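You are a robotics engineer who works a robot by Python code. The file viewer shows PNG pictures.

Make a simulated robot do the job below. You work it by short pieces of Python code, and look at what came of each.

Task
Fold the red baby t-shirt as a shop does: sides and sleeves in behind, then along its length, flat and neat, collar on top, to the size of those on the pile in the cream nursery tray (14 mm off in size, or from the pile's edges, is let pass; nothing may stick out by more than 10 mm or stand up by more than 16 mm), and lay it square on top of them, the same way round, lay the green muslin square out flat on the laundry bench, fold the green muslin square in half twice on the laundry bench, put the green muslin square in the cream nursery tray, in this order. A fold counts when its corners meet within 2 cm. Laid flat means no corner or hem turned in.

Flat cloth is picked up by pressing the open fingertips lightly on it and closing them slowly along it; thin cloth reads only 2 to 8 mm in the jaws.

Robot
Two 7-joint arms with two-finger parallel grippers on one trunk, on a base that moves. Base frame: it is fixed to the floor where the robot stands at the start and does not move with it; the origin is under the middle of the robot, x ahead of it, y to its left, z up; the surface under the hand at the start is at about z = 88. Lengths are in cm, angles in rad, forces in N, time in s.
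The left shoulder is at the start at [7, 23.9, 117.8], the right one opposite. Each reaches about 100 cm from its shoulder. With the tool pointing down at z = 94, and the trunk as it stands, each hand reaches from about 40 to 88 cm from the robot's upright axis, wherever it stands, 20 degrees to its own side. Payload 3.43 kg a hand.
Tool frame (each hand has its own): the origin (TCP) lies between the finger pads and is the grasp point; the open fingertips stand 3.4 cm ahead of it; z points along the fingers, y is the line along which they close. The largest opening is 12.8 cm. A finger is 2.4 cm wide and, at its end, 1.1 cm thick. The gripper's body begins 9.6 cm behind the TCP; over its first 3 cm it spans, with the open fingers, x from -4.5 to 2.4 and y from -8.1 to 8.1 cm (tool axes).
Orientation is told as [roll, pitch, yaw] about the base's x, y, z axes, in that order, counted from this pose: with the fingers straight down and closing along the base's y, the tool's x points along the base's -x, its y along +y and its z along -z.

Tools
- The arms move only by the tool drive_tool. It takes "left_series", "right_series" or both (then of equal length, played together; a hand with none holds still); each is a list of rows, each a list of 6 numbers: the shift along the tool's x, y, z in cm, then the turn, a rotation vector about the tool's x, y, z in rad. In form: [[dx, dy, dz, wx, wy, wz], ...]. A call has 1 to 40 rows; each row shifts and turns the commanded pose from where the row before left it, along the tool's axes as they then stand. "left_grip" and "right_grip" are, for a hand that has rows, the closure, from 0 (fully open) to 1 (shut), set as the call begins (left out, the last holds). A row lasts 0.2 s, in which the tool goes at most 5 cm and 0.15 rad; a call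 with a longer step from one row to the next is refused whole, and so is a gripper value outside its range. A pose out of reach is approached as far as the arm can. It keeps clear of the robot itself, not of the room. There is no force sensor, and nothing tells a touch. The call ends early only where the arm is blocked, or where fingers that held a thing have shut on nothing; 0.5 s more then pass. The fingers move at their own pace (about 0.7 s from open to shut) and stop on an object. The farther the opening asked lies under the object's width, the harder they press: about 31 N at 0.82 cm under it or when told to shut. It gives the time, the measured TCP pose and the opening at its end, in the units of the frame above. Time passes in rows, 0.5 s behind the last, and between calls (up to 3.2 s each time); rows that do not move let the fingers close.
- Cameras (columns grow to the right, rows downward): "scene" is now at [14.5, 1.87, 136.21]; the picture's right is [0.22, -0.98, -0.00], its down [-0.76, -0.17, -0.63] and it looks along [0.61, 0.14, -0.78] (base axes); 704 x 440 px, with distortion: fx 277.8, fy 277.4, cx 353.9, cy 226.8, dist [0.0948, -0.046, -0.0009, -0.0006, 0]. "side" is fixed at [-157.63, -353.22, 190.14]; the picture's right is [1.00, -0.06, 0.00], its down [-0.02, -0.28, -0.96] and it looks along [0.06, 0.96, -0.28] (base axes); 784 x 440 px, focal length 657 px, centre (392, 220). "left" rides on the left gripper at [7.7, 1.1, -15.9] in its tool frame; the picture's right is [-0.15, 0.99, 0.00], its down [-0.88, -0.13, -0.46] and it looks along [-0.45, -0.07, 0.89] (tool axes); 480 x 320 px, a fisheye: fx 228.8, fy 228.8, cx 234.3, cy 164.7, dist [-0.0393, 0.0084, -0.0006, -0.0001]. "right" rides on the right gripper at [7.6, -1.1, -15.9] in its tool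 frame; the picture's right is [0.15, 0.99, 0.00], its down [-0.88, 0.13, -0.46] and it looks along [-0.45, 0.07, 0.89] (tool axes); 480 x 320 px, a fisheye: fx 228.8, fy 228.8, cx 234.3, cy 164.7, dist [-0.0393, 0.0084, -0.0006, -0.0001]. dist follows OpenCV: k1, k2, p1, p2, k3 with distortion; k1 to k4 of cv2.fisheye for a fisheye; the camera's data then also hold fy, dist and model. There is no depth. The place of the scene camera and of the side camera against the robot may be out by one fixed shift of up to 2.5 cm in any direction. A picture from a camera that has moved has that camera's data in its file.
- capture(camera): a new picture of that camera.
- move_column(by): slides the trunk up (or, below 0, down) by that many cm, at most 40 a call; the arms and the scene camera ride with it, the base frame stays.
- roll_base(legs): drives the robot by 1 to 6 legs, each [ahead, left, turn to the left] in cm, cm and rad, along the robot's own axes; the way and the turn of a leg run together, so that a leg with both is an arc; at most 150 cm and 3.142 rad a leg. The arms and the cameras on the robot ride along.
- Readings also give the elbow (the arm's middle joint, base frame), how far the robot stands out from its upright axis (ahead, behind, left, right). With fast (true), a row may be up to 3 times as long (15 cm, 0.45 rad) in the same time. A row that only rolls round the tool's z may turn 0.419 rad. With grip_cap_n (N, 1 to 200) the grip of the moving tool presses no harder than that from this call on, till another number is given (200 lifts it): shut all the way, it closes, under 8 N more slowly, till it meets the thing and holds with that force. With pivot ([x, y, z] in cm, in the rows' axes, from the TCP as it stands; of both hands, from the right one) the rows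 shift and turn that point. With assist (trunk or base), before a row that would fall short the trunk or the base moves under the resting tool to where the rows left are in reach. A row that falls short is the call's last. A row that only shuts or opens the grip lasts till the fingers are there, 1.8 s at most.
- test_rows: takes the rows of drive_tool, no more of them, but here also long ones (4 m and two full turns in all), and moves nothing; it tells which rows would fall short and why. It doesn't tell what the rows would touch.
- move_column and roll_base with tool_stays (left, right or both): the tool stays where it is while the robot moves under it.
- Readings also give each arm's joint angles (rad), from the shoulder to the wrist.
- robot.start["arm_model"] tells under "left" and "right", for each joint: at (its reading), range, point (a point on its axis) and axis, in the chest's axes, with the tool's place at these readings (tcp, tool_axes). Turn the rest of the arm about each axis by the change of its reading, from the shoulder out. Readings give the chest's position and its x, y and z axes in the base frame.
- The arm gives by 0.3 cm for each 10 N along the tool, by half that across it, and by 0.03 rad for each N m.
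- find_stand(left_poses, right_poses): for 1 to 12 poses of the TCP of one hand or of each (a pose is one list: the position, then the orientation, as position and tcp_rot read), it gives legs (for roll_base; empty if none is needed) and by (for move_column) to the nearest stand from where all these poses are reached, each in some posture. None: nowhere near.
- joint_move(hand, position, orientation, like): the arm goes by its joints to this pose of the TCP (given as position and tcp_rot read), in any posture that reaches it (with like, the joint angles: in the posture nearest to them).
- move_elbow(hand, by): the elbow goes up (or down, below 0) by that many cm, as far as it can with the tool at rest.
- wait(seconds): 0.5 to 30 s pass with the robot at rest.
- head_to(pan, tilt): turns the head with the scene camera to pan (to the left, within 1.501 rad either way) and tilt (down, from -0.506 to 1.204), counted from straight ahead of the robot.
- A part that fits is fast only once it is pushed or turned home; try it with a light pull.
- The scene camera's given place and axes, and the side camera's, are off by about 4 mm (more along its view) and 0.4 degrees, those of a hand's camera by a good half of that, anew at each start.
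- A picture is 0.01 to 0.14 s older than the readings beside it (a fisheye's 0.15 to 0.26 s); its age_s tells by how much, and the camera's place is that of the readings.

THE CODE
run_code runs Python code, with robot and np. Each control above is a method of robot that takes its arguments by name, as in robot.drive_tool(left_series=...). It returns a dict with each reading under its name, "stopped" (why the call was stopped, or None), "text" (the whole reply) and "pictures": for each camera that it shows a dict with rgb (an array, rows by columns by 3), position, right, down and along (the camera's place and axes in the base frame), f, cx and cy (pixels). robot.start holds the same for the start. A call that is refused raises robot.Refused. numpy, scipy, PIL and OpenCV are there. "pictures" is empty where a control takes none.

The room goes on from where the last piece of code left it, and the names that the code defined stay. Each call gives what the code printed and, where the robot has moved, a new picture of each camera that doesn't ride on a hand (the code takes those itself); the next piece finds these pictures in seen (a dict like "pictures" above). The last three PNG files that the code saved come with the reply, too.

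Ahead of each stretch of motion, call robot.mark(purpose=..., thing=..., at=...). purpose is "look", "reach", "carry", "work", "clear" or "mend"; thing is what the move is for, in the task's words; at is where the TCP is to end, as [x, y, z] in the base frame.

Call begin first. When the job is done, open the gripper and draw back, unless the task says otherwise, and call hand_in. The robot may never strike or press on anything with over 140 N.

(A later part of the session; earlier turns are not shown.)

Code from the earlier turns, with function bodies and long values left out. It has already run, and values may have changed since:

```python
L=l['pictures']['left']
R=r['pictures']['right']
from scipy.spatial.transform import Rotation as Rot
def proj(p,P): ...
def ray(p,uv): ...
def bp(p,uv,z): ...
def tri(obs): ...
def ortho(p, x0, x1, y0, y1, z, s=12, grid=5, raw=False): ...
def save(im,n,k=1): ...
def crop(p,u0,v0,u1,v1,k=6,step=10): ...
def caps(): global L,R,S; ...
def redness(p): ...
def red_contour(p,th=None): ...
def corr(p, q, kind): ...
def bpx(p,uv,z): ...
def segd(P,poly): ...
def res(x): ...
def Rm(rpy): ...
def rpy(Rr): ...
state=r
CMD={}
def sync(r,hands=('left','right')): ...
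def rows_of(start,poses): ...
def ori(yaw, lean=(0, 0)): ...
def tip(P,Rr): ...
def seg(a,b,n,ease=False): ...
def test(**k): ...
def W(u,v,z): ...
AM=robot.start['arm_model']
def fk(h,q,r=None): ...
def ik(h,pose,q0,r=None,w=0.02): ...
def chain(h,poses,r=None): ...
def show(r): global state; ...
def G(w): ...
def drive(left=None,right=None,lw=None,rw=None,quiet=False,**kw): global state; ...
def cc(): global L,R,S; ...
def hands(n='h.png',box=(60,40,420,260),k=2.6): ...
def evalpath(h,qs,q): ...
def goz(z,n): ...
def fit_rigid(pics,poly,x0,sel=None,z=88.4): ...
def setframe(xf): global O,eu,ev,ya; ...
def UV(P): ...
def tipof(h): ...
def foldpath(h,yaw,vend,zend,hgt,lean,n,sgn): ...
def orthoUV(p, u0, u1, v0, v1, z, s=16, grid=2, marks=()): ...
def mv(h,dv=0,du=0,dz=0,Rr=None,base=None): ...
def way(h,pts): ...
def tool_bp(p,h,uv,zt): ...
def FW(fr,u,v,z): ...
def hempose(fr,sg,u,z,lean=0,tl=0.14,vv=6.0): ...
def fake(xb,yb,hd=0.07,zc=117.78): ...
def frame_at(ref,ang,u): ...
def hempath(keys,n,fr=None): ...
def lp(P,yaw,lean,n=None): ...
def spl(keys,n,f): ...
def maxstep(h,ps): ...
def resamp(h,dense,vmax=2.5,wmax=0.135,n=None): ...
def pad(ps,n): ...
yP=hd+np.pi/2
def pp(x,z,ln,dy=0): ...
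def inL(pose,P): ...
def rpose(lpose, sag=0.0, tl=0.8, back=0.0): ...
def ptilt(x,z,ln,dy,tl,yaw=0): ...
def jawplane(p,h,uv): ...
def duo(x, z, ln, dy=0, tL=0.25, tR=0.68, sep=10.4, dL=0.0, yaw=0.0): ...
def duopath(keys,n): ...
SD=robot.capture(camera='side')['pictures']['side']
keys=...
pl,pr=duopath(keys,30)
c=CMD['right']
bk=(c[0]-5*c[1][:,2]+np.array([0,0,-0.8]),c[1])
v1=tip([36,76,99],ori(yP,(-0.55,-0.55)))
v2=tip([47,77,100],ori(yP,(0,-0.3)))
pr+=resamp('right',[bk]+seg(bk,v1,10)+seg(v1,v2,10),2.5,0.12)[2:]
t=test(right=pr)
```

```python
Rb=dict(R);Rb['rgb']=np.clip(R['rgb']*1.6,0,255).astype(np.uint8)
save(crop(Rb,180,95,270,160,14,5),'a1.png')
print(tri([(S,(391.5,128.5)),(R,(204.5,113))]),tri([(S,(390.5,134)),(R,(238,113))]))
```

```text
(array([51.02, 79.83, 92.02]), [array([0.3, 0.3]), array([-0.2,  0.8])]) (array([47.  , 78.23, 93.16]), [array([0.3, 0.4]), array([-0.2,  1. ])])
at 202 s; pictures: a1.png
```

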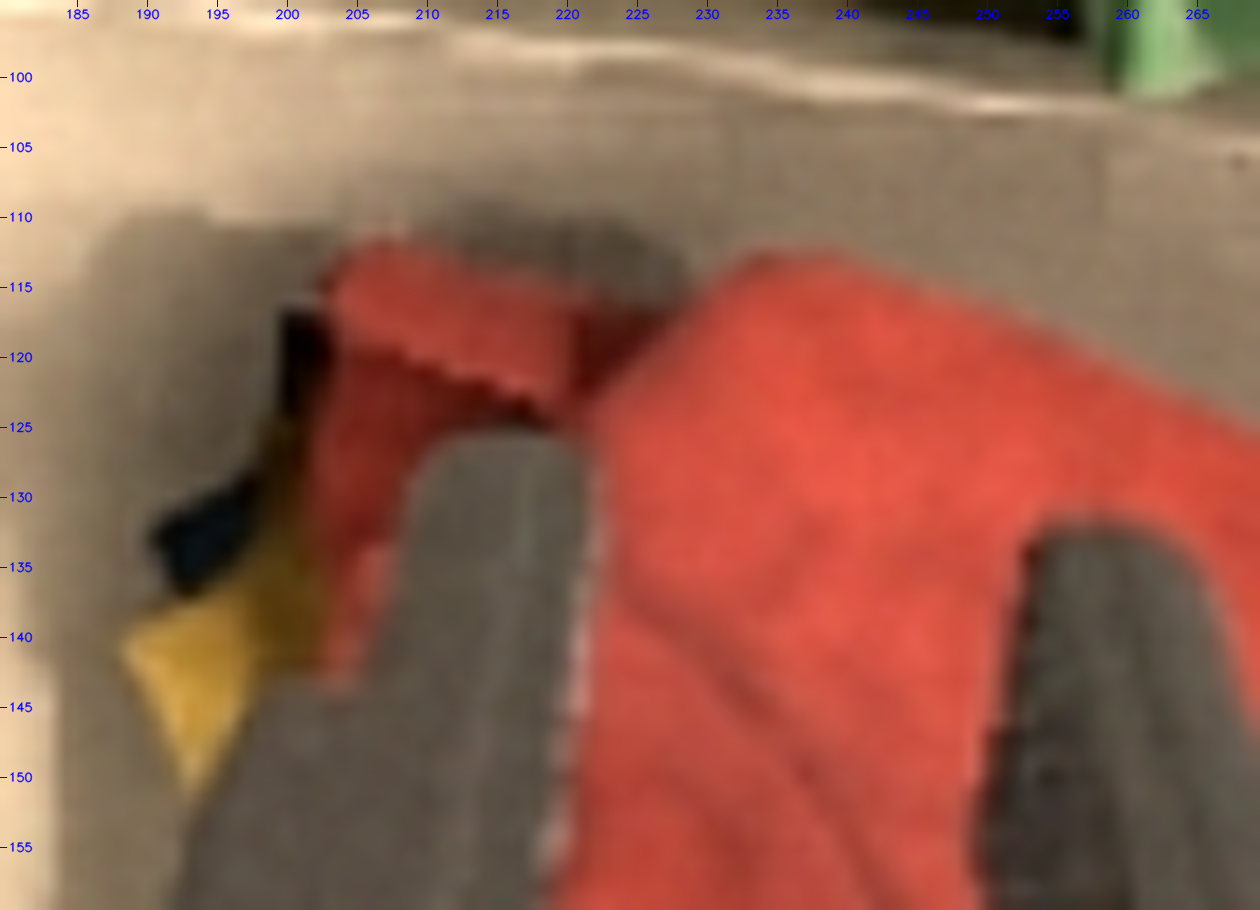

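View /workdir/runs/start0/a1.png

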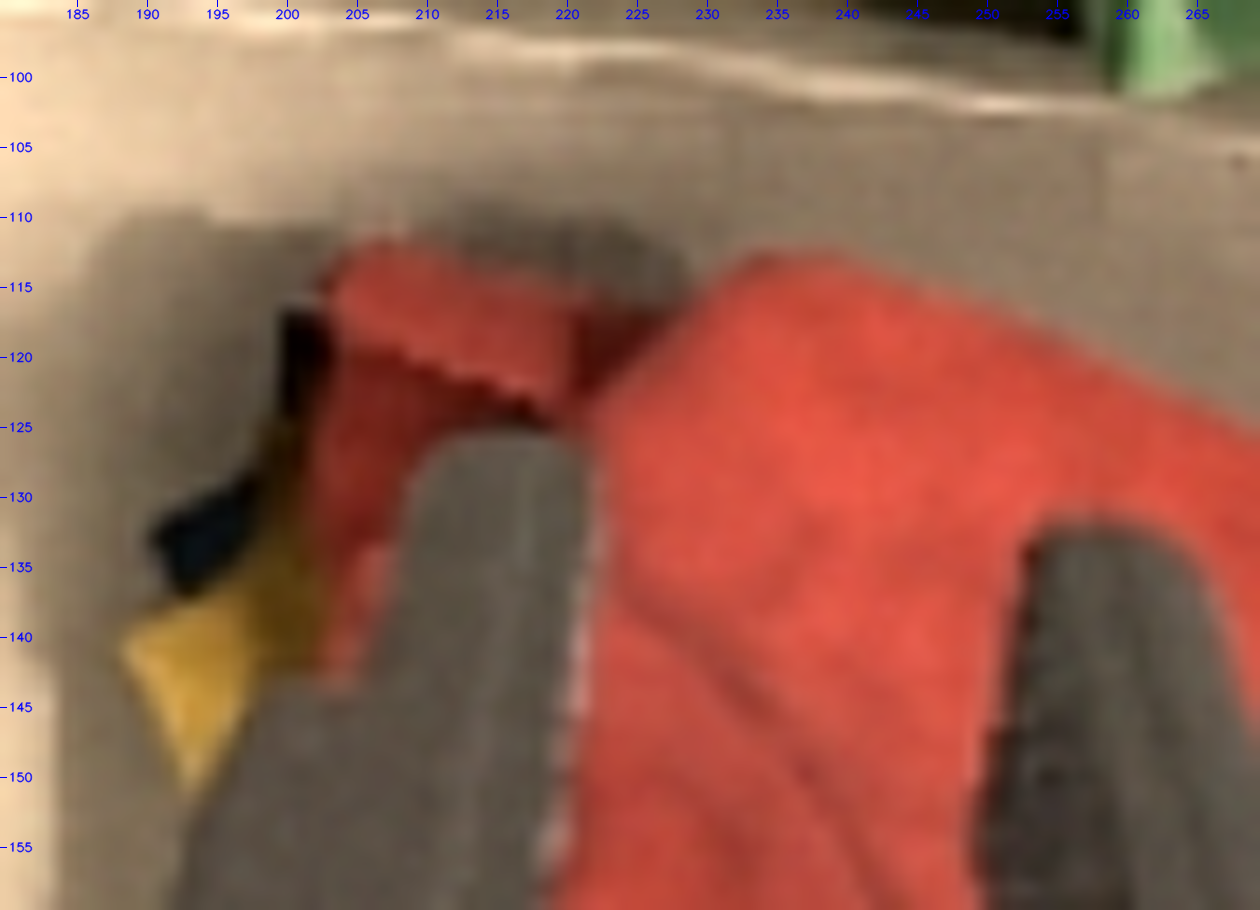

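```python
S,L,R=cc()
save(S['rgb'],'a_scene.png',2) if False else None
from PIL import Image
Image.fromarray(S['rgb']).resize((1408,880),Image.LANCZOS).save('a_scene.png')
Image.fromarray(L['rgb']).resize((1440,960),Image.LANCZOS).save('a_left.png')
Image.fromarray(R['rgb']).resize((1440,960),Image.LANCZOS).save('a_right.png')
```

```text
at 202 s; pictures: a_scene.png, a_left.png, a_right.png
```

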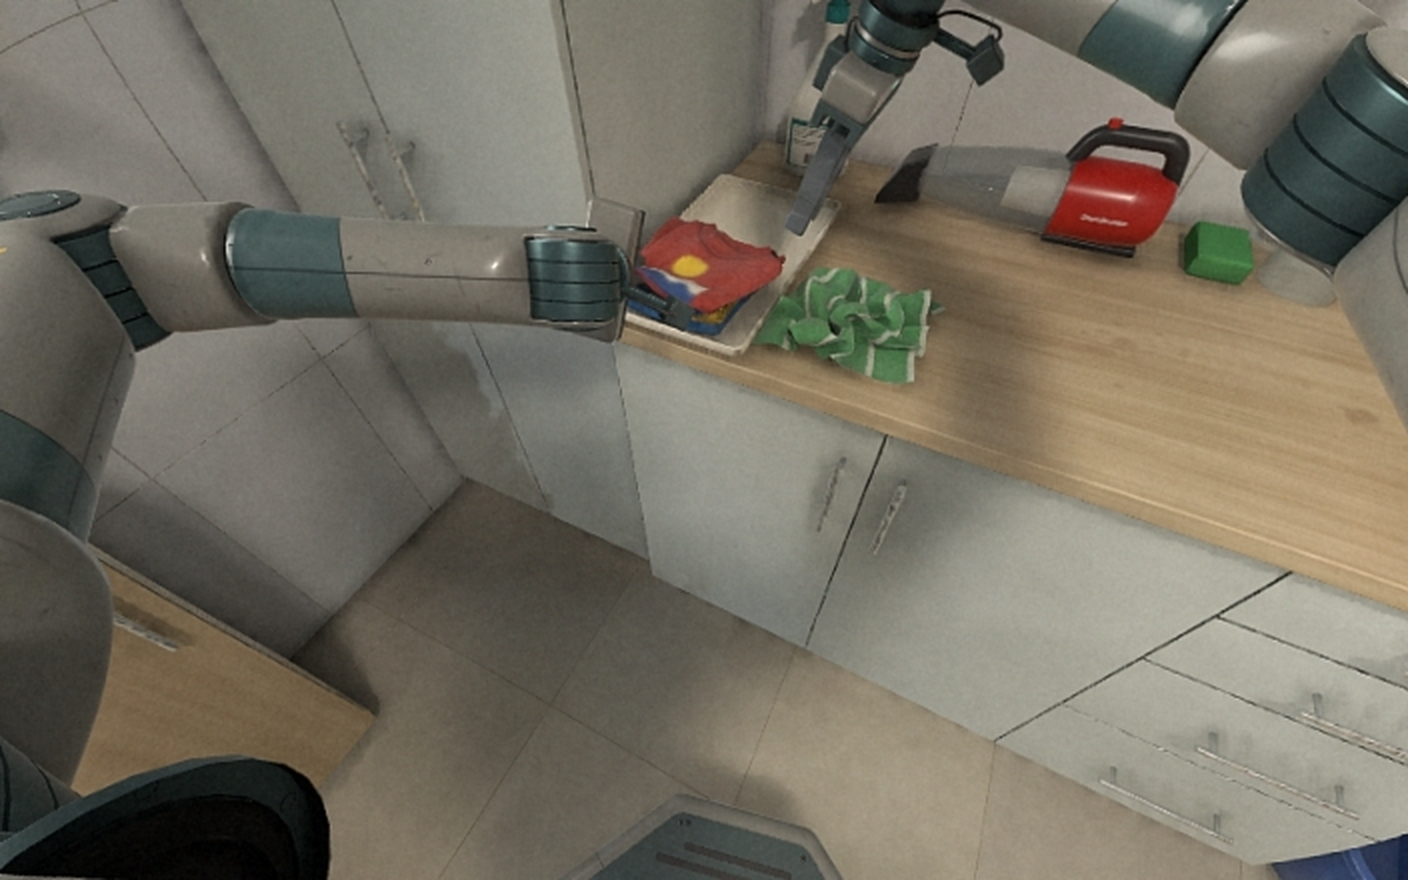

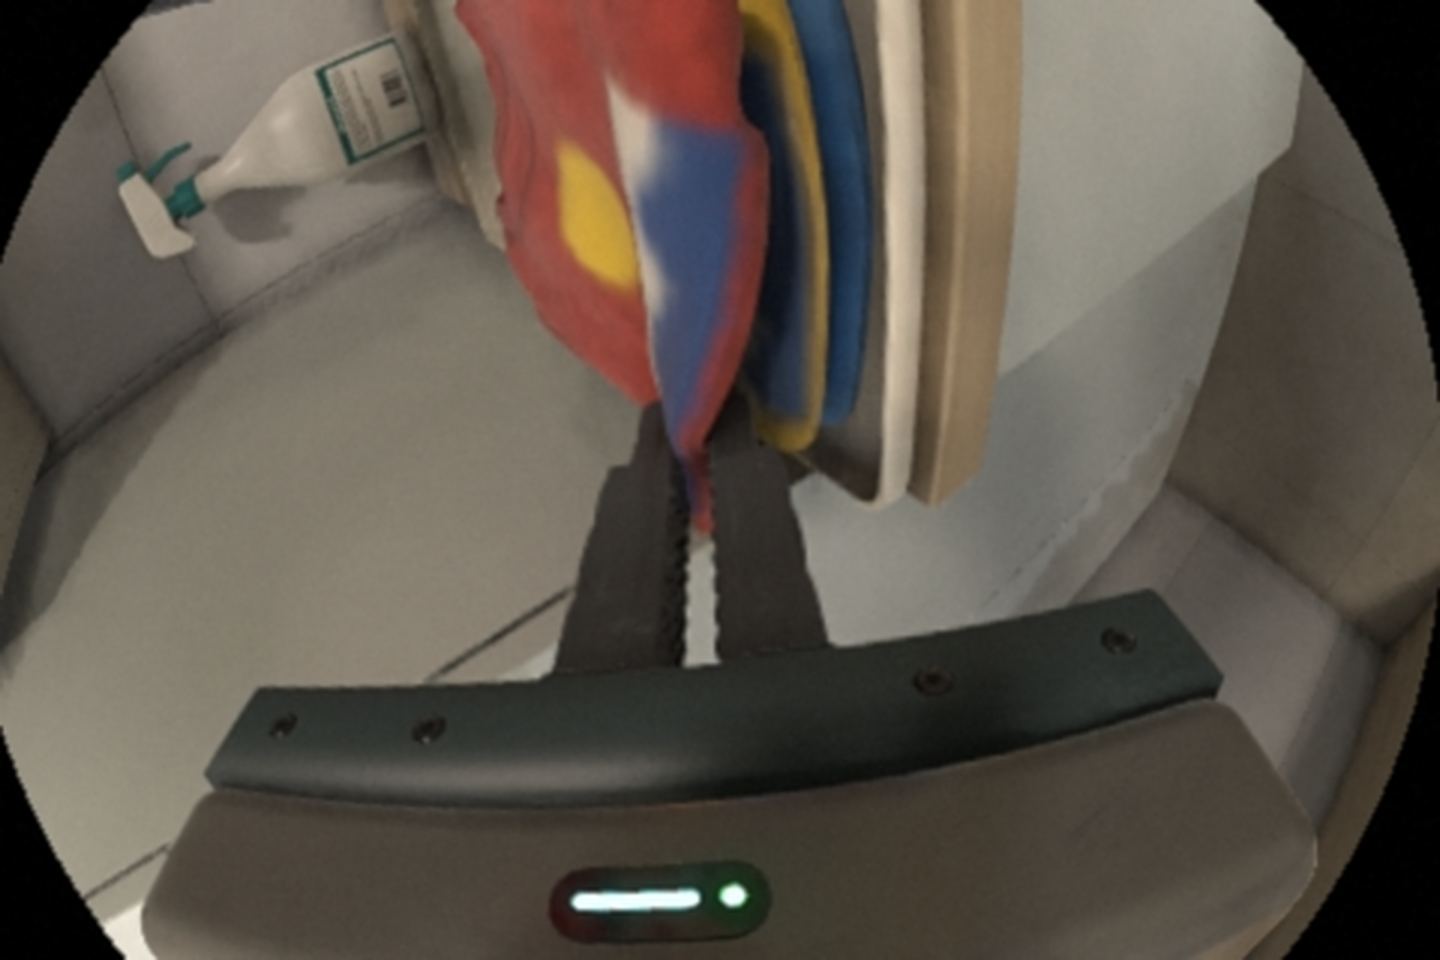

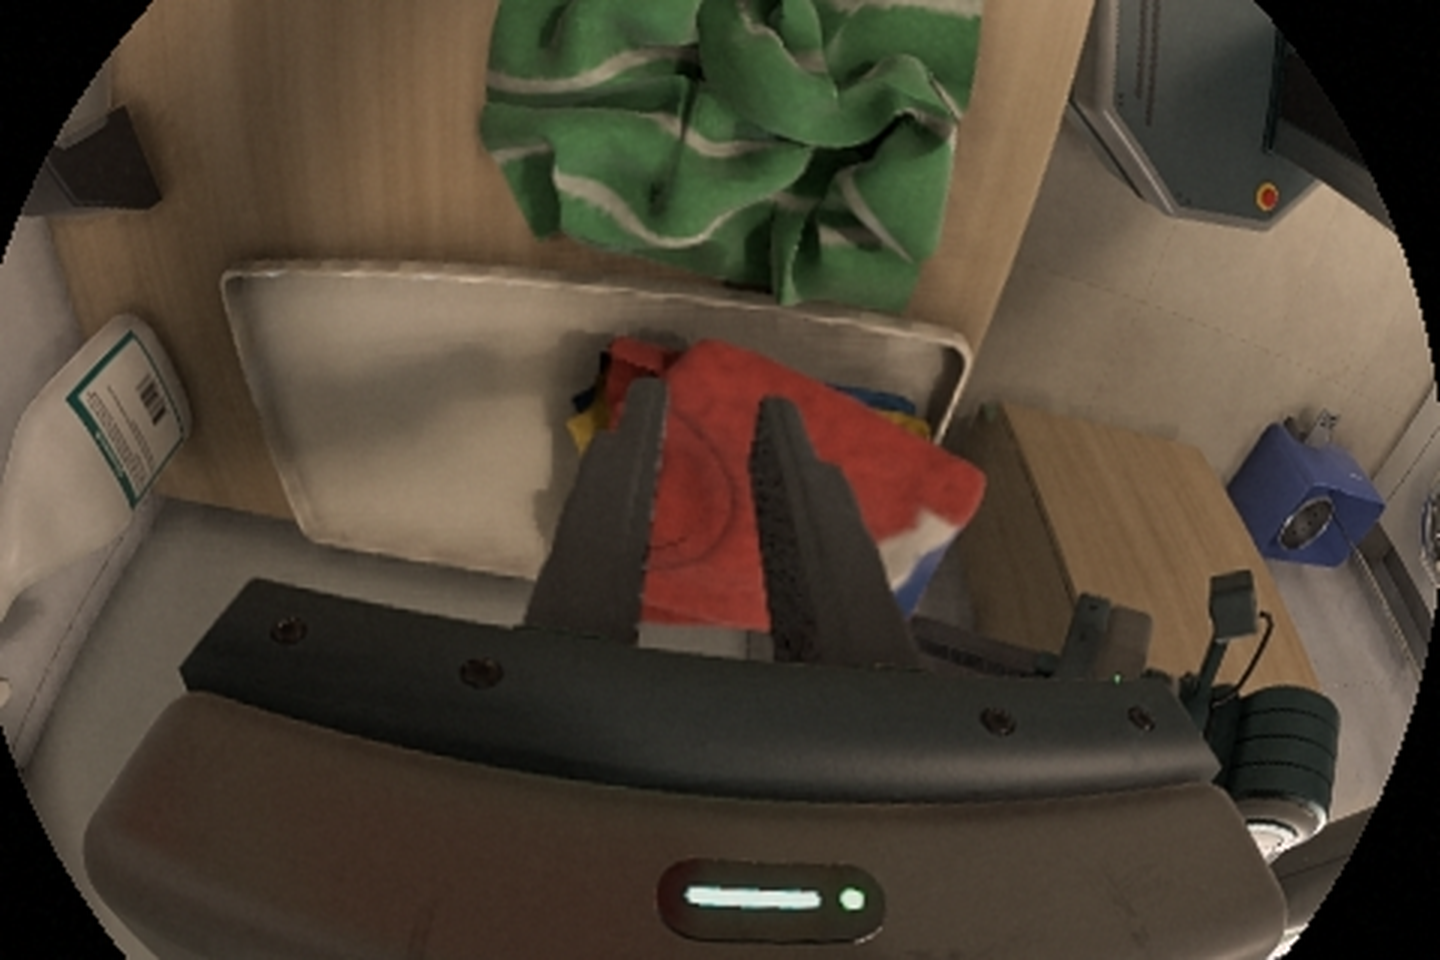

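```python
save(crop(S,305,95,405,180,12),'a1.png')
save(crop(R,175,95,340,215,8),'a2.png')
save(np.hstack([ortho(S,28,58,74,102,93,24),ortho(R,28,58,74,102,93,24)]),'a3.png')
```

```text
at 202 s; pictures: a1.png, a2.png, a3.png
```

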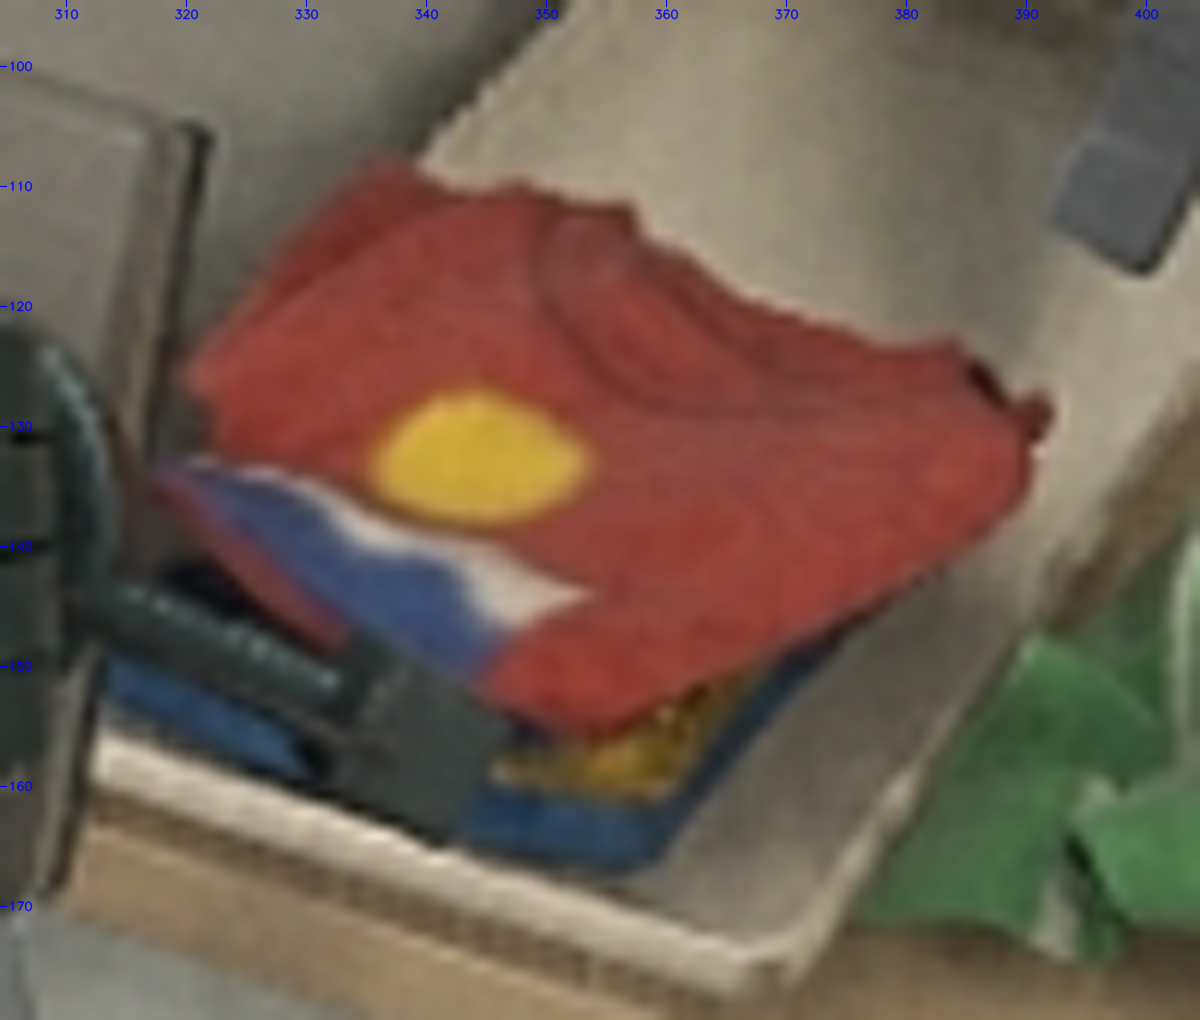

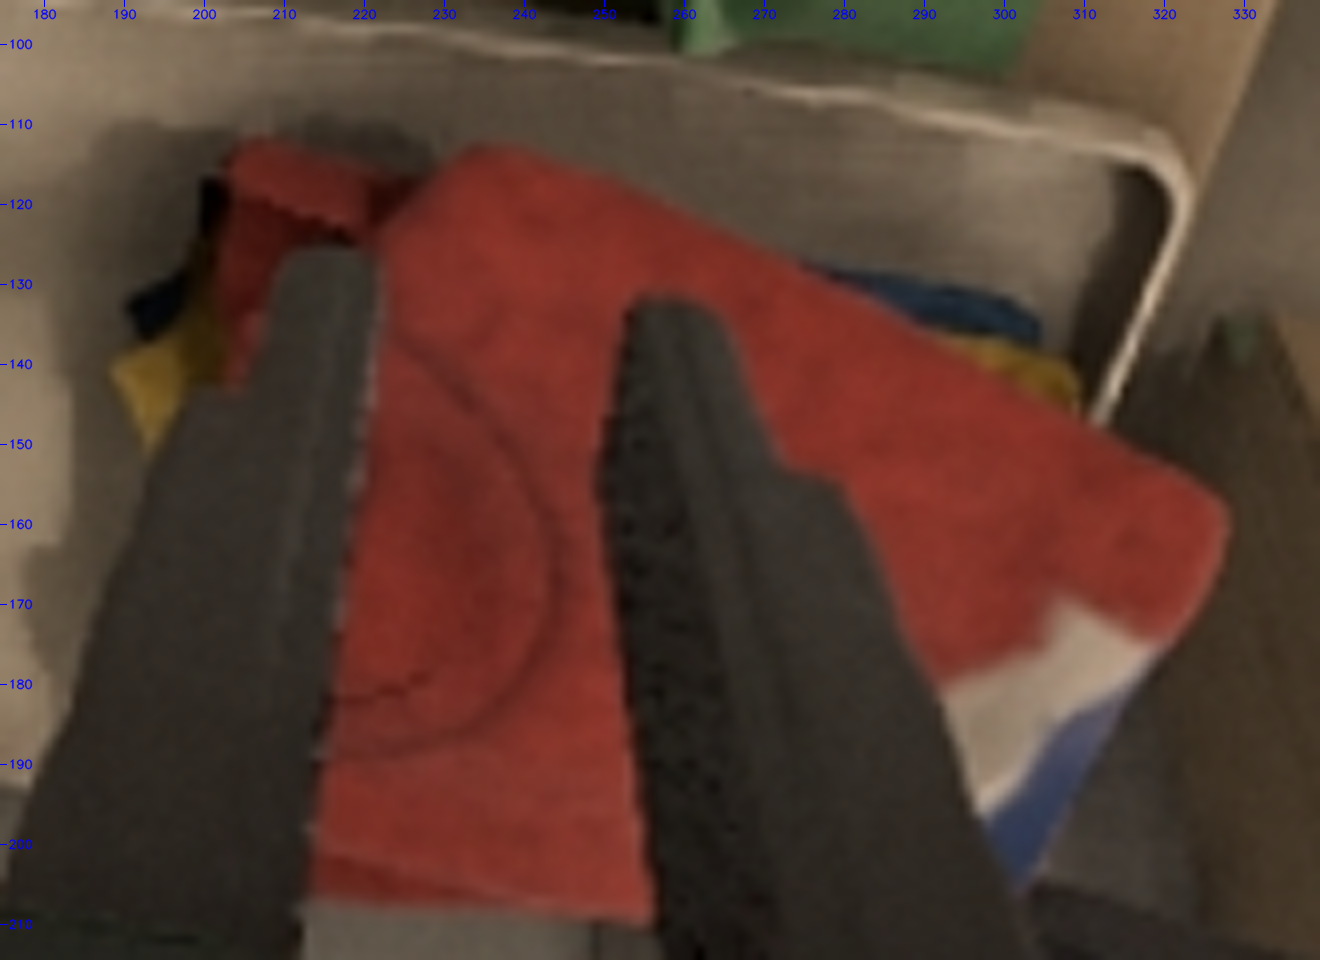

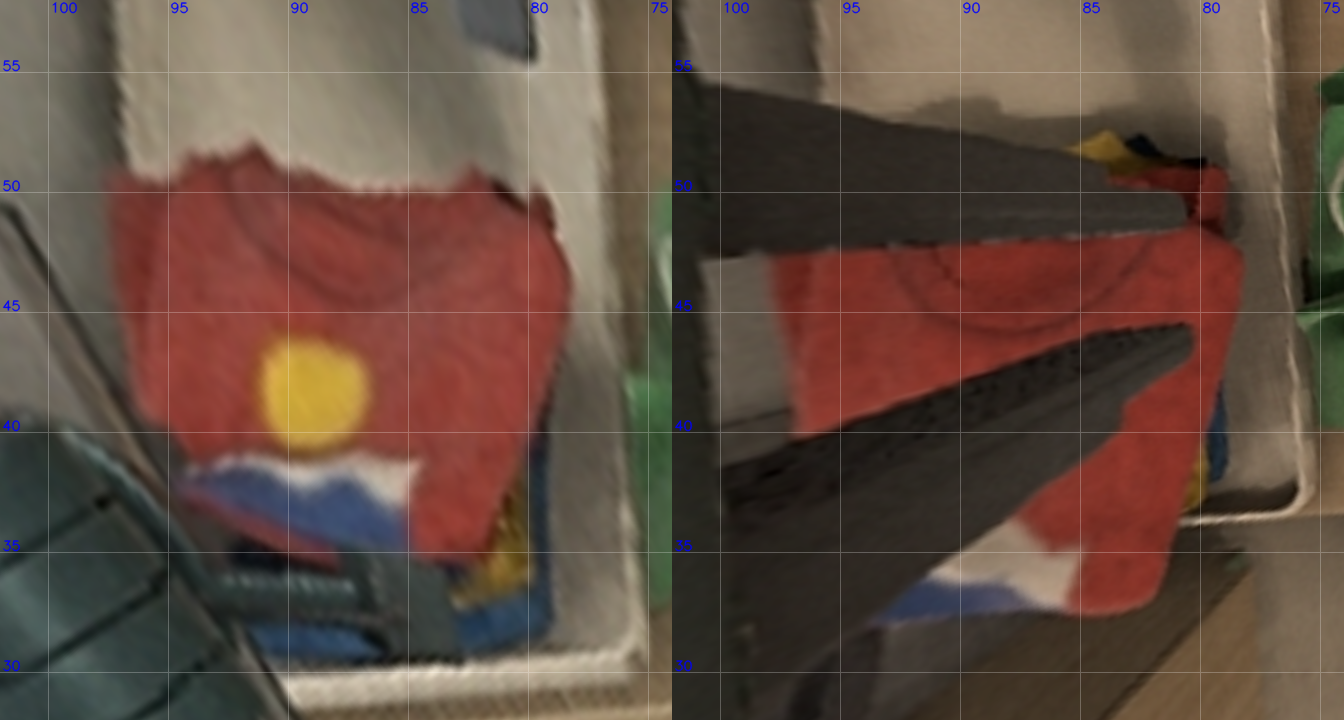

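```python
print(np.round(AM['left']['range'],2).tolist());print(np.round(AM['right']['range'],2).tolist())
print(tri([(S,(353.5,156)),(R,(326,158))]))
print(tri([(S,(344.5,151)),(R,(319.5,176)),(L,(252,44))]))
print(tri([(S,(353.5,144)),(R,(307,169)),(L,(202,25))]))
l,r=duo(36.7,94.5,1.0,0.2,0.36,0.8,11.5,1.3)
print('duo right tip',r[0]+3.4*r[1][:,2],'\n',np.round(r[1],2),'\nleft',np.round(l[1],2))
for h in ('left','right'):
    print(h,np.round(fk(h,np.array(state[h+'_joint angles']))[2],1).tolist())
print({k:v for k,v in state.items() if k not in('pictures','text')})
```

```text
[[-1.15, 2.97], [-0.4, 2.57], [-2.57, 2.57], [0.03, 2.51], [-2.86, 2.86], [-2.01, 2.01], [-3.0, 3.0]]
[[-1.15, 2.97], [-0.4, 2.57], [-2.57, 2.57], [0.03, 2.51], [-2.86, 2.86], [-2.01, 2.01], [-3.0, 3.0]]
(array([33.83, 81.47, 93.78]), [array([0.1, 0.1]), array([-0. ,  0.1])])
(array([33.56, 84.13, 94.22]), [array([-1.2,  0.4]), array([ 0.6, -2.2]), array([-6.4,  1.1])])
(array([36.38, 83.02, 95.08]), [array([ 0. , -0.4]), array([0. , 0.2]), array([ 1.6, -0.9])])
duo right tip [36.499 82.86  94.851] 
 [[ 0.64 -0.54  0.54]
 [-0.66 -0.03  0.75]
 [-0.39 -0.84 -0.38]] 
left [[ 0.35 -0.54  0.76]
 [-0.92 -0.03  0.4 ]
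 [-0.19 -0.84 -0.51]]
left [[-22.9, 64.6, 117.7], [-25.3, 71.8, 117.7], [-20.4, 83.6, 115.9], [-6.0, 109.7, 111.2], [2.7, 102.7, 109.7], [15.7, 83.9, 108.2], [19.9, 86.0, 105.3]]
right [[-12.6, 33.6, 117.8], [-10.2, 26.4, 117.8], [2.2, 29.4, 119.1], [30.4, 39.6, 122.4], [37.6, 48.1, 123.7], [46.7, 69.0, 126.2], [46.7, 70.6, 121.0]]
{'stopped': None, 'time': 201.9, 'left_position': [34.12, 93.09, 95.87], 'left_tcp_rot': [-1.019, -0.188, 1.929], 'left_gripper_width': 0.76, 'left_joint angles': [1.363, 0.845, -1.585, 2.122, -2.815, 1.421, -0.227], 'left_elbow': [-6.0, 109.4, 111.4], 'right_position': [46.97, 76.05, 103.33], 'right_tcp_rot': [-0.012, -0.302, 1.634], 'right_gripper_width': 2.59, 'right_joint angles': [1.676, 0.08, -1.52, 0.916, 1.742, -1.401, -0.473], 'right_elbow': [30.3, 39.3, 122.4], "right joints allow a turn about the tool's z of": [3.491, -2.443], 'trunk travel left (down, up)': [-65.9, 28.1], 'robot x, y, heading': [-24.74, 46.17, 0.313], 'stands out': [83.0, 30.0, 61.0, 32.0], 'chest position': [-23.96, 46.89, 117.72], 'chest axes': [[0.9494, 0.314, -0.0047], [-0.314, 0.9494, -0.0011], [0.0041, 0.0025, 1.0]], 'head pan, tilt': [0.22, 0.89]}
at 202 s; pictures: none, as the robot has not moved
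```

```python
def chain2(h,seq,q=None,pr=True):
    q=np.array(state[h+'_joint angles']) if q is None else q
    a=None
    for P,r in seq:
        if a is not None:
            for Pi,t in zip(seg(a[0],P,6),np.linspace(0,1,7)[1:]):
                rr=fake(*(np.array(a[1])*(1-t)+np.array(r)*t)); q,e=ik(h,Pi,q,rr)
        else: rr=fake(*r);q,e=ik(h,P,q,rr)
        a=(P,r);pts=fk(h,q,rr)[2]
        if pr: print(h,np.round(P[0]+3.4*P[1][:,2],1),np.round(q,2),round(e,2),'elb',np.round(pts[3]),'wr',np.round(pts[5]))
    return q
D=lambda x,z,ln,dy:duo(x,z,ln,dy,0.36,0.8,11.2,1.8)
b0=(-24.5,46.9,0.313,117.78)
for b1 in [(-10,32,0.07,117.78),(-10,32,0.07,125)]:
  for i,h in enumerate(('left','right')):
    seq=[(D(36,94.5,1.0,0)[i],b0),(D(40,110,0.4,-2)[i],b0),(D(34,108,0.1,-48)[i],b1),(D(42,98,-0.25,-48)[i],b1),(D(50,91,-0.55,-48)[i],b1)]
    chain2(h,seq)
print('pile')
for b1 in [(-14,62,0.07,122),(-14,62,0.07,128),(-14,70,0.0,128)]:
  for i,h in enumerate(('left','right')):
    D2=lambda x,z,ln,dy:duo(x,z,ln,dy,0.25,0.62,11.2,0)
    seq=[(D2(34,110,0.2,0)[i],b0),(D2(34,110,0.1,0)[i],b1),(D2(42,101,-0.25,0)[i],b1),(D2(49,94.5,-0.55,0)[i],b1)]
    chain2(h,seq)
```

```text
left [36.4 94.  94. ] [ 1.35  0.84 -1.59  2.13 -2.84  1.44 -0.21] 0.0 elb [ -5. 109. 111.] wr [ 16.  83. 108.]
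left [ 40.   92.2 109.2] [ 1.74  0.55 -1.44  1.59 -1.96  1.76 -0.8 ] 0.0 elb [  5. 102. 125.] wr [ 31.  82. 132.]
left [ 33.8  45.9 107.1] [ 1.88  0.33 -1.48  2.11 -1.24  1.95  0.23] 0.0 elb [ 34.  70. 131.] wr [ 32.  36. 132.]
left [41.4 46.3 97.1] [ 1.65  0.3  -1.58  1.68 -1.32  1.98 -0.21] 0.0 elb [ 36.  69. 121.] wr [ 48.  37. 122.]
left [49.2 46.8 90.2] [ 1.6   0.09 -1.84  1.01 -1.23  1.99 -0.77] 0.0 elb [ 38.  60. 118.] wr [ 63.  38. 112.]
right [35.6 82.8 95. ] [ 1.11  0.27 -1.38  1.93  0.17 -1.09 -0.04] 0.0 elb [ 28.  30. 100.] wr [ 21.  62. 105.]
right [ 40.   81.  110.8] [ 1.43  0.28 -1.08  1.64  1.17 -1.2  -0.19] 0.0 elb [ 32.  31. 114.] wr [ 34.  61. 128.]
right [ 34.2  34.7 108.9] [ 1.3   0.69 -0.89  2.34  1.65 -1.28  0.02] 0.0 elb [ 34. -14. 111.] wr [ 34.  15. 128.]
right [42.6 35.2 98.9] [ 1.13  0.62 -0.97  1.91  1.82 -1.32 -0.29] 0.0 elb [ 34. -12. 104.] wr [ 48.  16. 117.]
right [50.8 35.7 91.8] [ 1.11  0.44 -1.01  1.34  1.97 -1.5  -0.53] 0.0 elb [ 36.  -5. 102.] wr [ 62.  17. 108.]
left [36.4 94.  94. ] [ 1.35  0.84 -1.59  2.13 -2.84  1.44 -0.21] 0.0 elb [ -5. 109. 111.] wr [ 16.  83. 108.]
left [ 40.   92.2 109.2] [ 1.74  0.55 -1.44  1.59 -1.96  1.76 -0.8 ] 0.0 elb [  5. 102. 125.] wr [ 31.  82. 132.]
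left [ 33.8  45.9 107.1] [ 1.71  0.32 -1.5   2.17 -1.39  1.96  0.29] 0.0 elb [ 36.  70. 131.] wr [ 32.  36. 132.]
left [41.4 46.3 97.1] [ 1.52  0.3  -1.59  1.68 -1.45  1.94 -0.22] 0.0 elb [ 36.  69. 123.] wr [ 48.  37. 122.]
left [49.2 46.8 90.2] [ 1.44  0.08 -1.73  0.94 -1.42  1.99 -0.79] 0.0 elb [ 38.  60. 119.] wr [ 63.  38. 112.]
right [35.6 82.8 95. ] [ 1.11  0.27 -1.38  1.93  0.17 -1.09 -0.04] 0.0 elb [ 28.  30. 100.] wr [ 21.  62. 105.]
right [ 40.   81.  110.8] [ 1.43  0.28 -1.08  1.64  1.17 -1.2  -0.19] 0.0 elb [ 32.  31. 114.] wr [ 34.  61. 128.]
right [ 34.2  34.7 108.9] [ 1.17  0.73 -0.98  2.38  1.51 -1.2  -0.04] 0.0 elb [ 32. -16. 114.] wr [ 34.  15. 128.]
right [42.6 35.2 98.9] [ 1.04  0.64 -1.04  1.88  1.76 -1.23 -0.39] 0.0 elb [ 32. -12. 108.] wr [ 48.  16. 117.]
right [50.8 35.7 91.8] [ 1.04  0.43 -1.06  1.26  1.95 -1.45 -0.66] 0.0 elb [ 35.  -4. 106.] wr [ 62.  17. 108.]
pile
left [ 33.7  93.9 110. ] [ 1.69  0.62 -1.28  1.58 -1.8   1.94 -0.92] 0.0 elb [  3. 104. 123.] wr [ 29.  87. 136.]
left [ 33.7  93.9 110. ] [ 1.76  0.83 -1.39  2.16 -1.43  1.99 -0.24] 0.0 elb [ 20. 118. 129.] wr [ 31.  87. 136.]
left [ 41.7  94.3 101. ] [ 1.62  0.66 -1.53  1.64 -1.46  1.99 -0.61] 0.0 elb [ 25. 113. 124.] wr [ 49.  88. 126.]
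left [48.7 94.8 94.5] [ 1.59  0.36 -1.83  0.92 -1.35  1.99 -1.1 ] 0.0 elb [ 32. 101. 122.] wr [ 63.  89. 117.]
right [ 34.3  82.7 110. ] [ 1.71  0.21 -1.4   1.56  1.5  -1.15  0.01] 0.0 elb [ 31.  34. 124.] wr [ 31.  67. 132.]
right [ 34.3  82.7 110. ] [ 1.65  0.26 -1.39  1.96  1.53 -1.13  0.16] 0.0 elb [ 37.  34. 126.] wr [ 33.  67. 132.]
right [ 42.3  83.2 101. ] [ 1.44  0.2  -1.37  1.48  1.83 -1.21 -0.27] 0.0 elb [ 37.  36. 117.] wr [ 49.  68. 122.]
right [49.3 83.6 94.5] [ 1.36 -0.04 -1.31  0.73  2.03 -1.5  -0.67] 0.0 elb [ 36.  46. 114.] wr [ 62.  69. 113.]
left [ 33.7  93.9 110. ] [ 1.69  0.62 -1.28  1.58 -1.8   1.94 -0.92] 0.0 elb [  3. 104. 123.] wr [ 29.  87. 136.]
left [ 33.7  93.9 110. ] [ 1.58  0.84 -1.34  2.22 -1.57  1.98 -0.22] 0.0 elb [ 20. 118. 129.] wr [ 31.  87. 136.]
left [ 41.7  94.3 101. ] [ 1.46  0.66 -1.45  1.65 -1.59  1.98 -0.62] 0.0 elb [ 25. 113. 125.] wr [ 49.  88. 126.]
left [48.7 94.8 94.5] [ 1.45  0.34 -1.68  0.87 -1.52  1.99 -1.12] 0.0 elb [ 32. 101. 123.] wr [ 63.  89. 117.]
right [ 34.3  82.7 110. ] [ 1.71  0.21 -1.4   1.56  1.5  -1.15  0.01] 0.0 elb [ 31.  34. 124.] wr [ 31.  67. 132.]
right [ 34.3  82.7 110. ] [ 1.56  0.27 -1.46  1.99  1.41 -1.07  0.17] 0.0 elb [ 37.  34. 128.] wr [ 33.  67. 132.]
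right [ 42.3  83.2 101. ] [ 1.36  0.2  -1.41  1.46  1.78 -1.14 -0.32] 0.0 elb [ 37.  36. 120.] wr [ 49.  68. 122.]
right [49.3 83.6 94.5] [ 1.29 -0.08 -1.34  0.62  2.01 -1.47 -0.78] 0.0 elb [ 35.  48. 117.] wr [ 62.  69. 113.]
left [ 33.7  93.9 110. ] [ 1.69  0.62 -1.28  1.58 -1.8   1.94 -0.92] 0.0 elb [  3. 104. 123.] wr [ 29.  87. 136.]
left [ 33.7  93.9 110. ] [ 1.62  0.72 -1.38  2.25 -1.5   1.98  0.01] 0.0 elb [ 27. 120. 130.] wr [ 31.  87. 136.]
left [ 41.7  94.3 101. ] [ 1.47  0.62 -1.47  1.7  -1.52  1.96 -0.44] 0.0 elb [ 30. 116. 125.] wr [ 49.  88. 126.]
left [48.7 94.8 94.5] [ 1.44  0.35 -1.64  0.98 -1.46  1.99 -0.93] 0.0 elb [ 34. 106. 122.] wr [ 63.  89. 117.]
right [ 34.3  82.7 110. ] [ 1.71  0.21 -1.4   1.56  1.5  -1.15  0.01] 0.0 elb [ 31.  34. 124.] wr [ 31.  67. 132.]
right [ 34.3  82.7 110. ] [ 1.55  0.38 -1.44  2.08  1.48 -1.07  0.06] 0.0 elb [ 34.  33. 128.] wr [ 33.  67. 132.]
right [ 42.3  83.2 101. ] [ 1.36  0.28 -1.42  1.53  1.84 -1.17 -0.4 ] 0.0 elb [ 34.  37. 120.] wr [ 49.  68. 122.]
right [49.3 83.6 94.5] [ 1.29  0.01 -1.37  0.74  2.05 -1.5  -0.8 ] 0.0 elb [ 34.  49. 117.] wr [ 62.  69. 113.]
at 202 s; pictures: none, as the robot has not moved
```

```python
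Rg=duo(36.7,94.5,1.0,0.2,0.36,0.8,11.5,1.3)[1][1]
pre=tip([32.9,79.4,94.5],Rg)
a=CMD['right'];w=Rot.from_matrix(a[1].T@Rg).as_rotvec()
def f(p): return tip(p[:3],a[1]@Rot.from_rotvec(w*p[3]).as_matrix())
dense=spl([[*tipof('right'),0],[41.5,75.6,99.6,0.38],[35.5,75.8,97.8,0.78],[32.6,77.8,95.3,0.97],[32.9,79.4,94.5,1.0]],60,f)
ps=resamp('right',dense,2.5,0.13)
print(len(ps))
t=test(right=ps)
if 'every row' in t['text']:
    robot.mark(purpose='mend',thing='red baby t-shirt',at=[float(v) for v in tip([35.4,83.1,94.4],Rg)[0]])
    drive(right=ps,rw=5.0)
    cc();hands('h.png',(60,0,420,260),2.2);save(crop(S,290,85,420,200,8),'s.png')
```

```text
10
every row is in reach
t 204.6 stop=None
 left tip [36.74 94.47 94.08] err [-0.15  0.09 -0.04] rerr 0.013 w 0.76 q [ 1.36  0.84 -1.59  2.12 -2.82  1.42 -0.22] elb [-6.0, 109.4, 111.4]
 right tip [32.84 79.46 94.58] err [-0.06  0.06  0.09] rerr 0.005 w 4.99 q [ 1.4   0.33 -1.76  2.08  0.1  -1.14  0.39] elb [31.9, 28.7, 110.2]
at 205 s; pictures: scene, side, h.png, s.png
```

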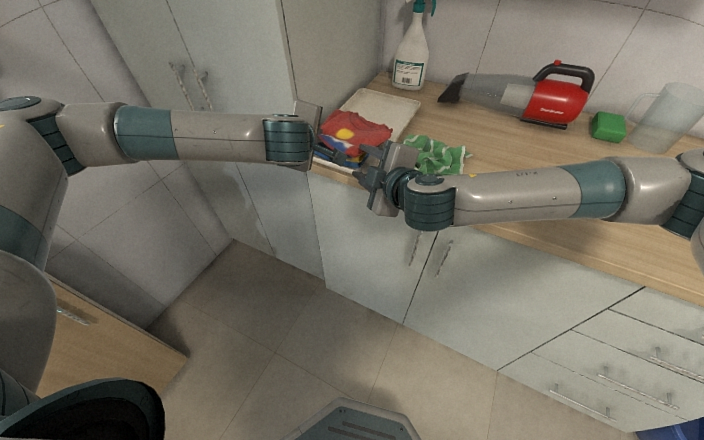

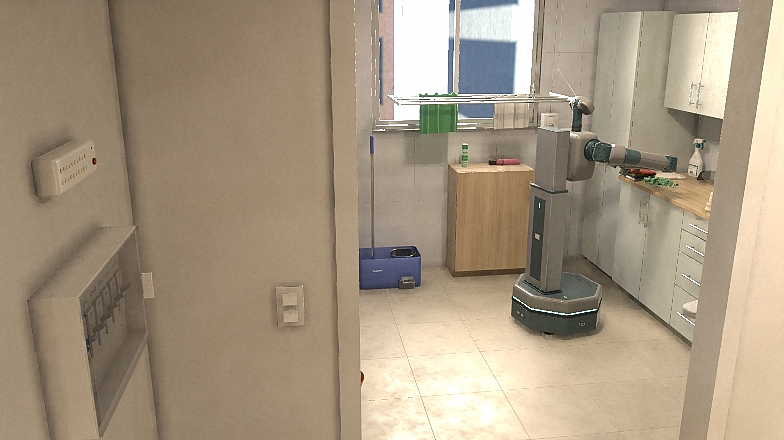

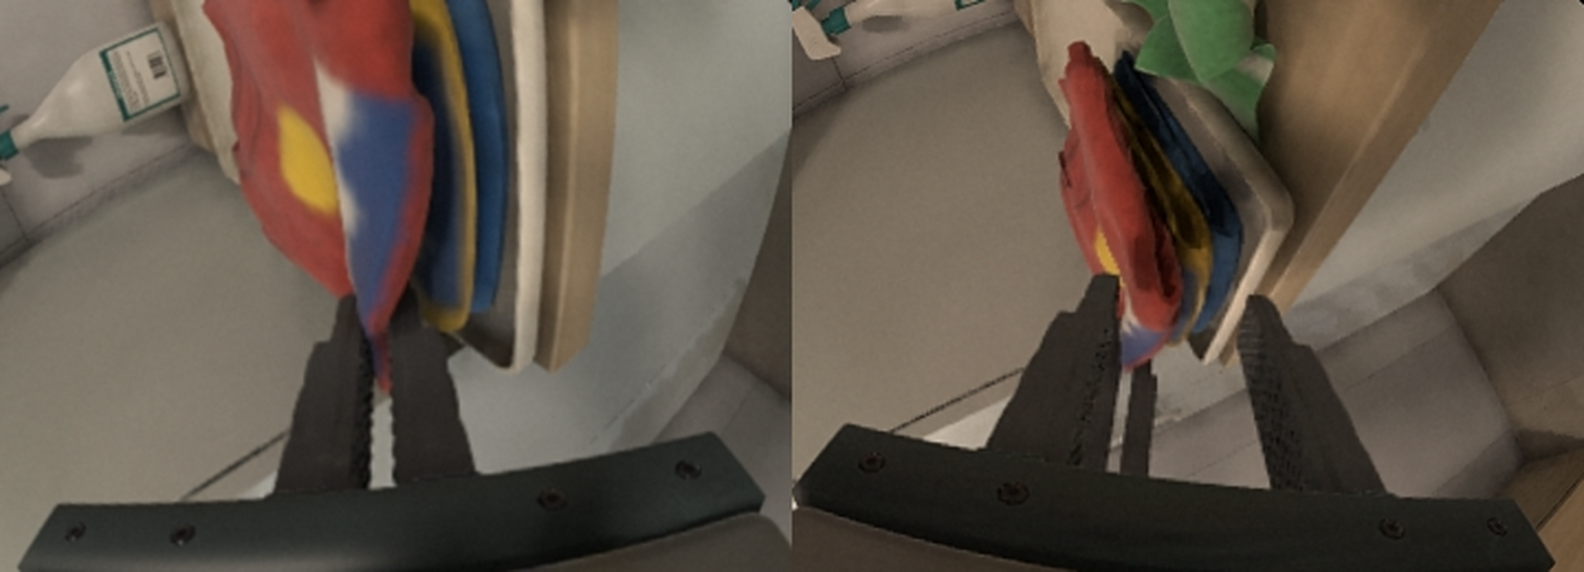

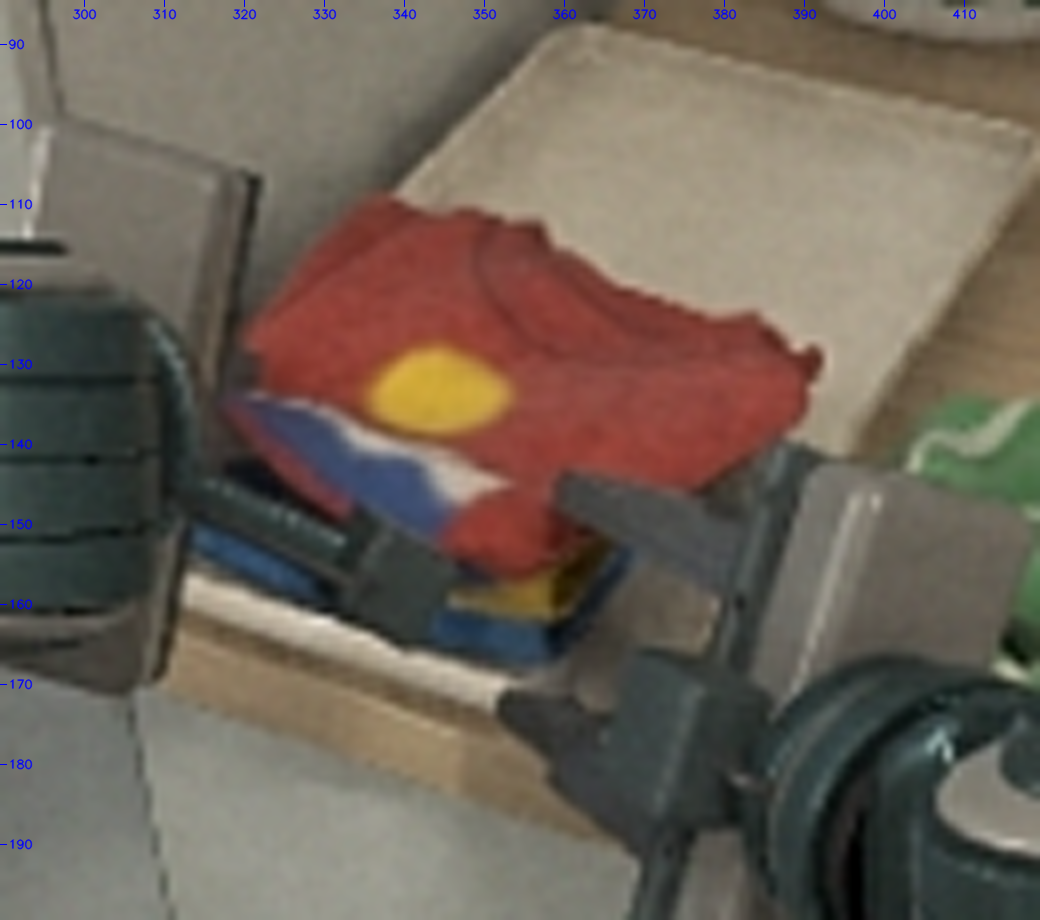

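```python
g=tip([35.4,83.1,94.5],Rg)
drive(right=seg(CMD['right'],g,3),quiet=True)
drive(right=[g]*5,rw=0,grip_cap_n=14)
cc();hands('h.png',(60,0,420,260),2.2)
```

```text
t 209.0 stop=None
 left tip [36.72 94.46 94.1 ] err [-0.17  0.08 -0.02] rerr 0.013 w 0.76 q [ 1.36  0.84 -1.58  2.12 -2.82  1.42 -0.23] elb [-6.1, 109.4, 111.4]
 right tip [35.39 83.17 94.58] err [-0.02  0.07  0.09] rerr 0.004 w 0.61 q [ 1.42  0.26 -1.75  1.93  0.14 -1.06  0.38] elb [31.8, 31.4, 110.7]
at 209 s; pictures: scene, side, h.png
```

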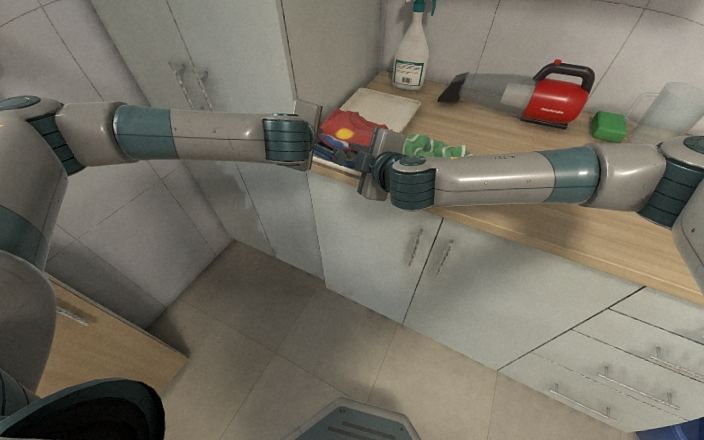

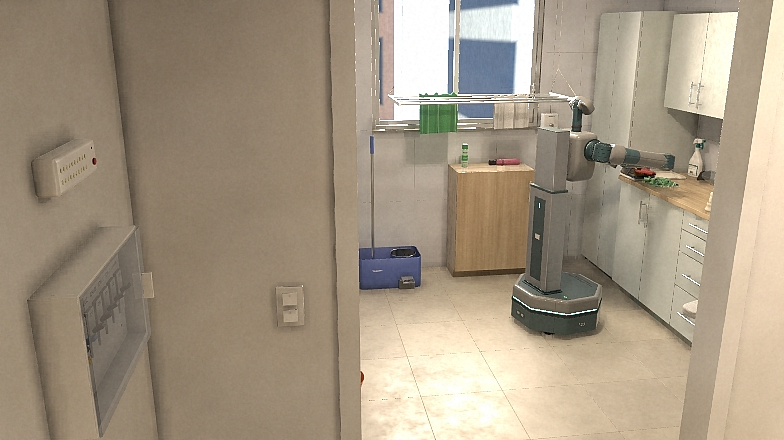

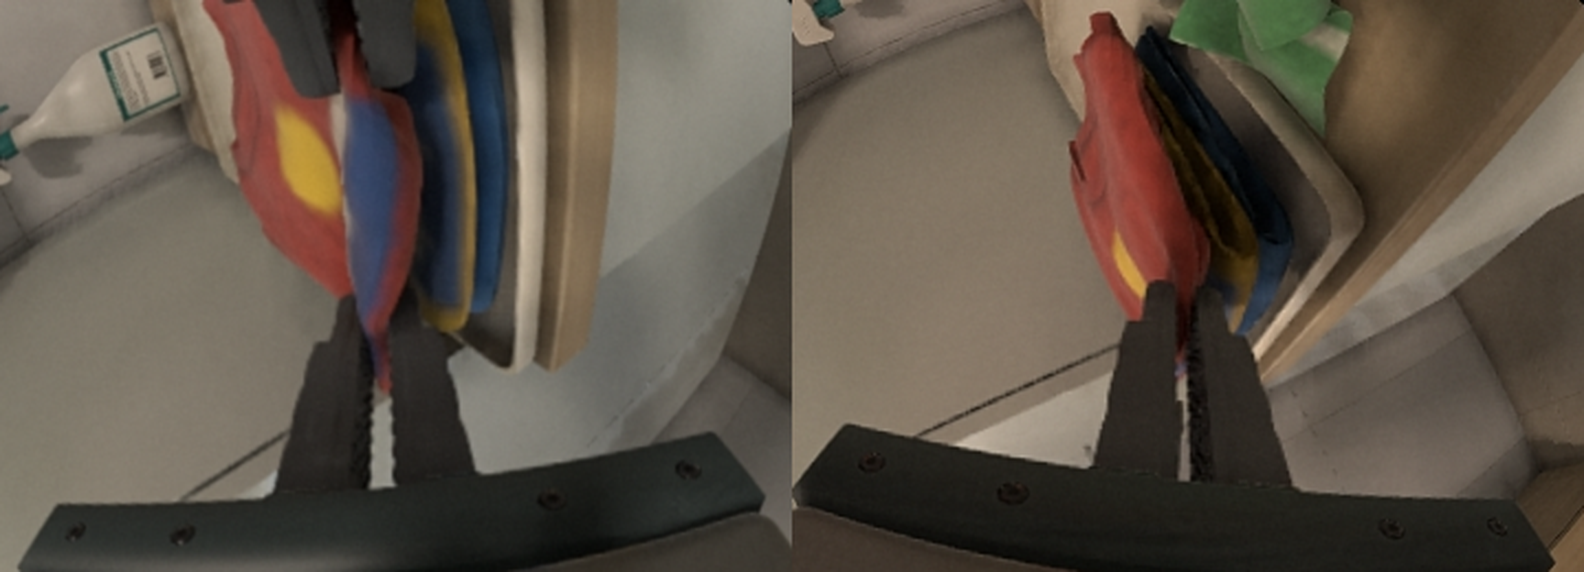

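```python
def duoG(x,y,z,ln,yaw,tL=0.36,tR=0.8,sep=11.2,dL=1.8): return duo(x,z,ln,y-88.75-0.06*(x-42),tL,tR,sep,dL,yaw)
def duoP(keys,n,**k):
    ps=spl(keys,n,lambda p:duoG(*p,**k));return [p[0] for p in ps],[p[1] for p in ps]
l,r=duoP([(36.1,88.8,94.5,1.0,0),(37.2,88.6,98.6,0.88,0),(38,87,105,0.64,0.02),(35,82,110,0.42,0.08),(26,72,111,0.25,0.17),(16.5,62.8,110.5,0.14,0.243)],20)
print(maxstep('left',l) if 0 else '')
t=test(left=l,right=r)
if 'every row' in t['text']:
    robot.mark(purpose='mend',thing='red baby t-shirt',at=[float(v) for v in l[-1][0]])
    drive(left=l,right=r)
    cc();hands('h.png',(60,0,420,260),2.2)
    u,v=proj(S,[16.5,62.8,102]).astype(int);save(crop(S,max(u-60,0),max(v-70,0),u+60,v+60,8),'s.png')
```

```text
every row is in reach
t 214.4 stop=None
 left tip [ 14.71  68.42 109.91] err [-0.23  0.26  0.31] rerr 0.016 w 0.76 q [ 2.15  0.28 -1.68  2.09 -1.13  1.72  0.16] elb [5.5, 90.7, 140.9]
 right tip [ 18.05  57.43 111.48] err [-0.    0.01  0.08] rerr 0.005 w 0.61 q [ 1.87  0.9  -1.51  2.38  1.84 -0.83 -0.09] elb [26.0, 4.8, 126.8]
at 216 s; pictures: scene, side, h.png, s.png
```

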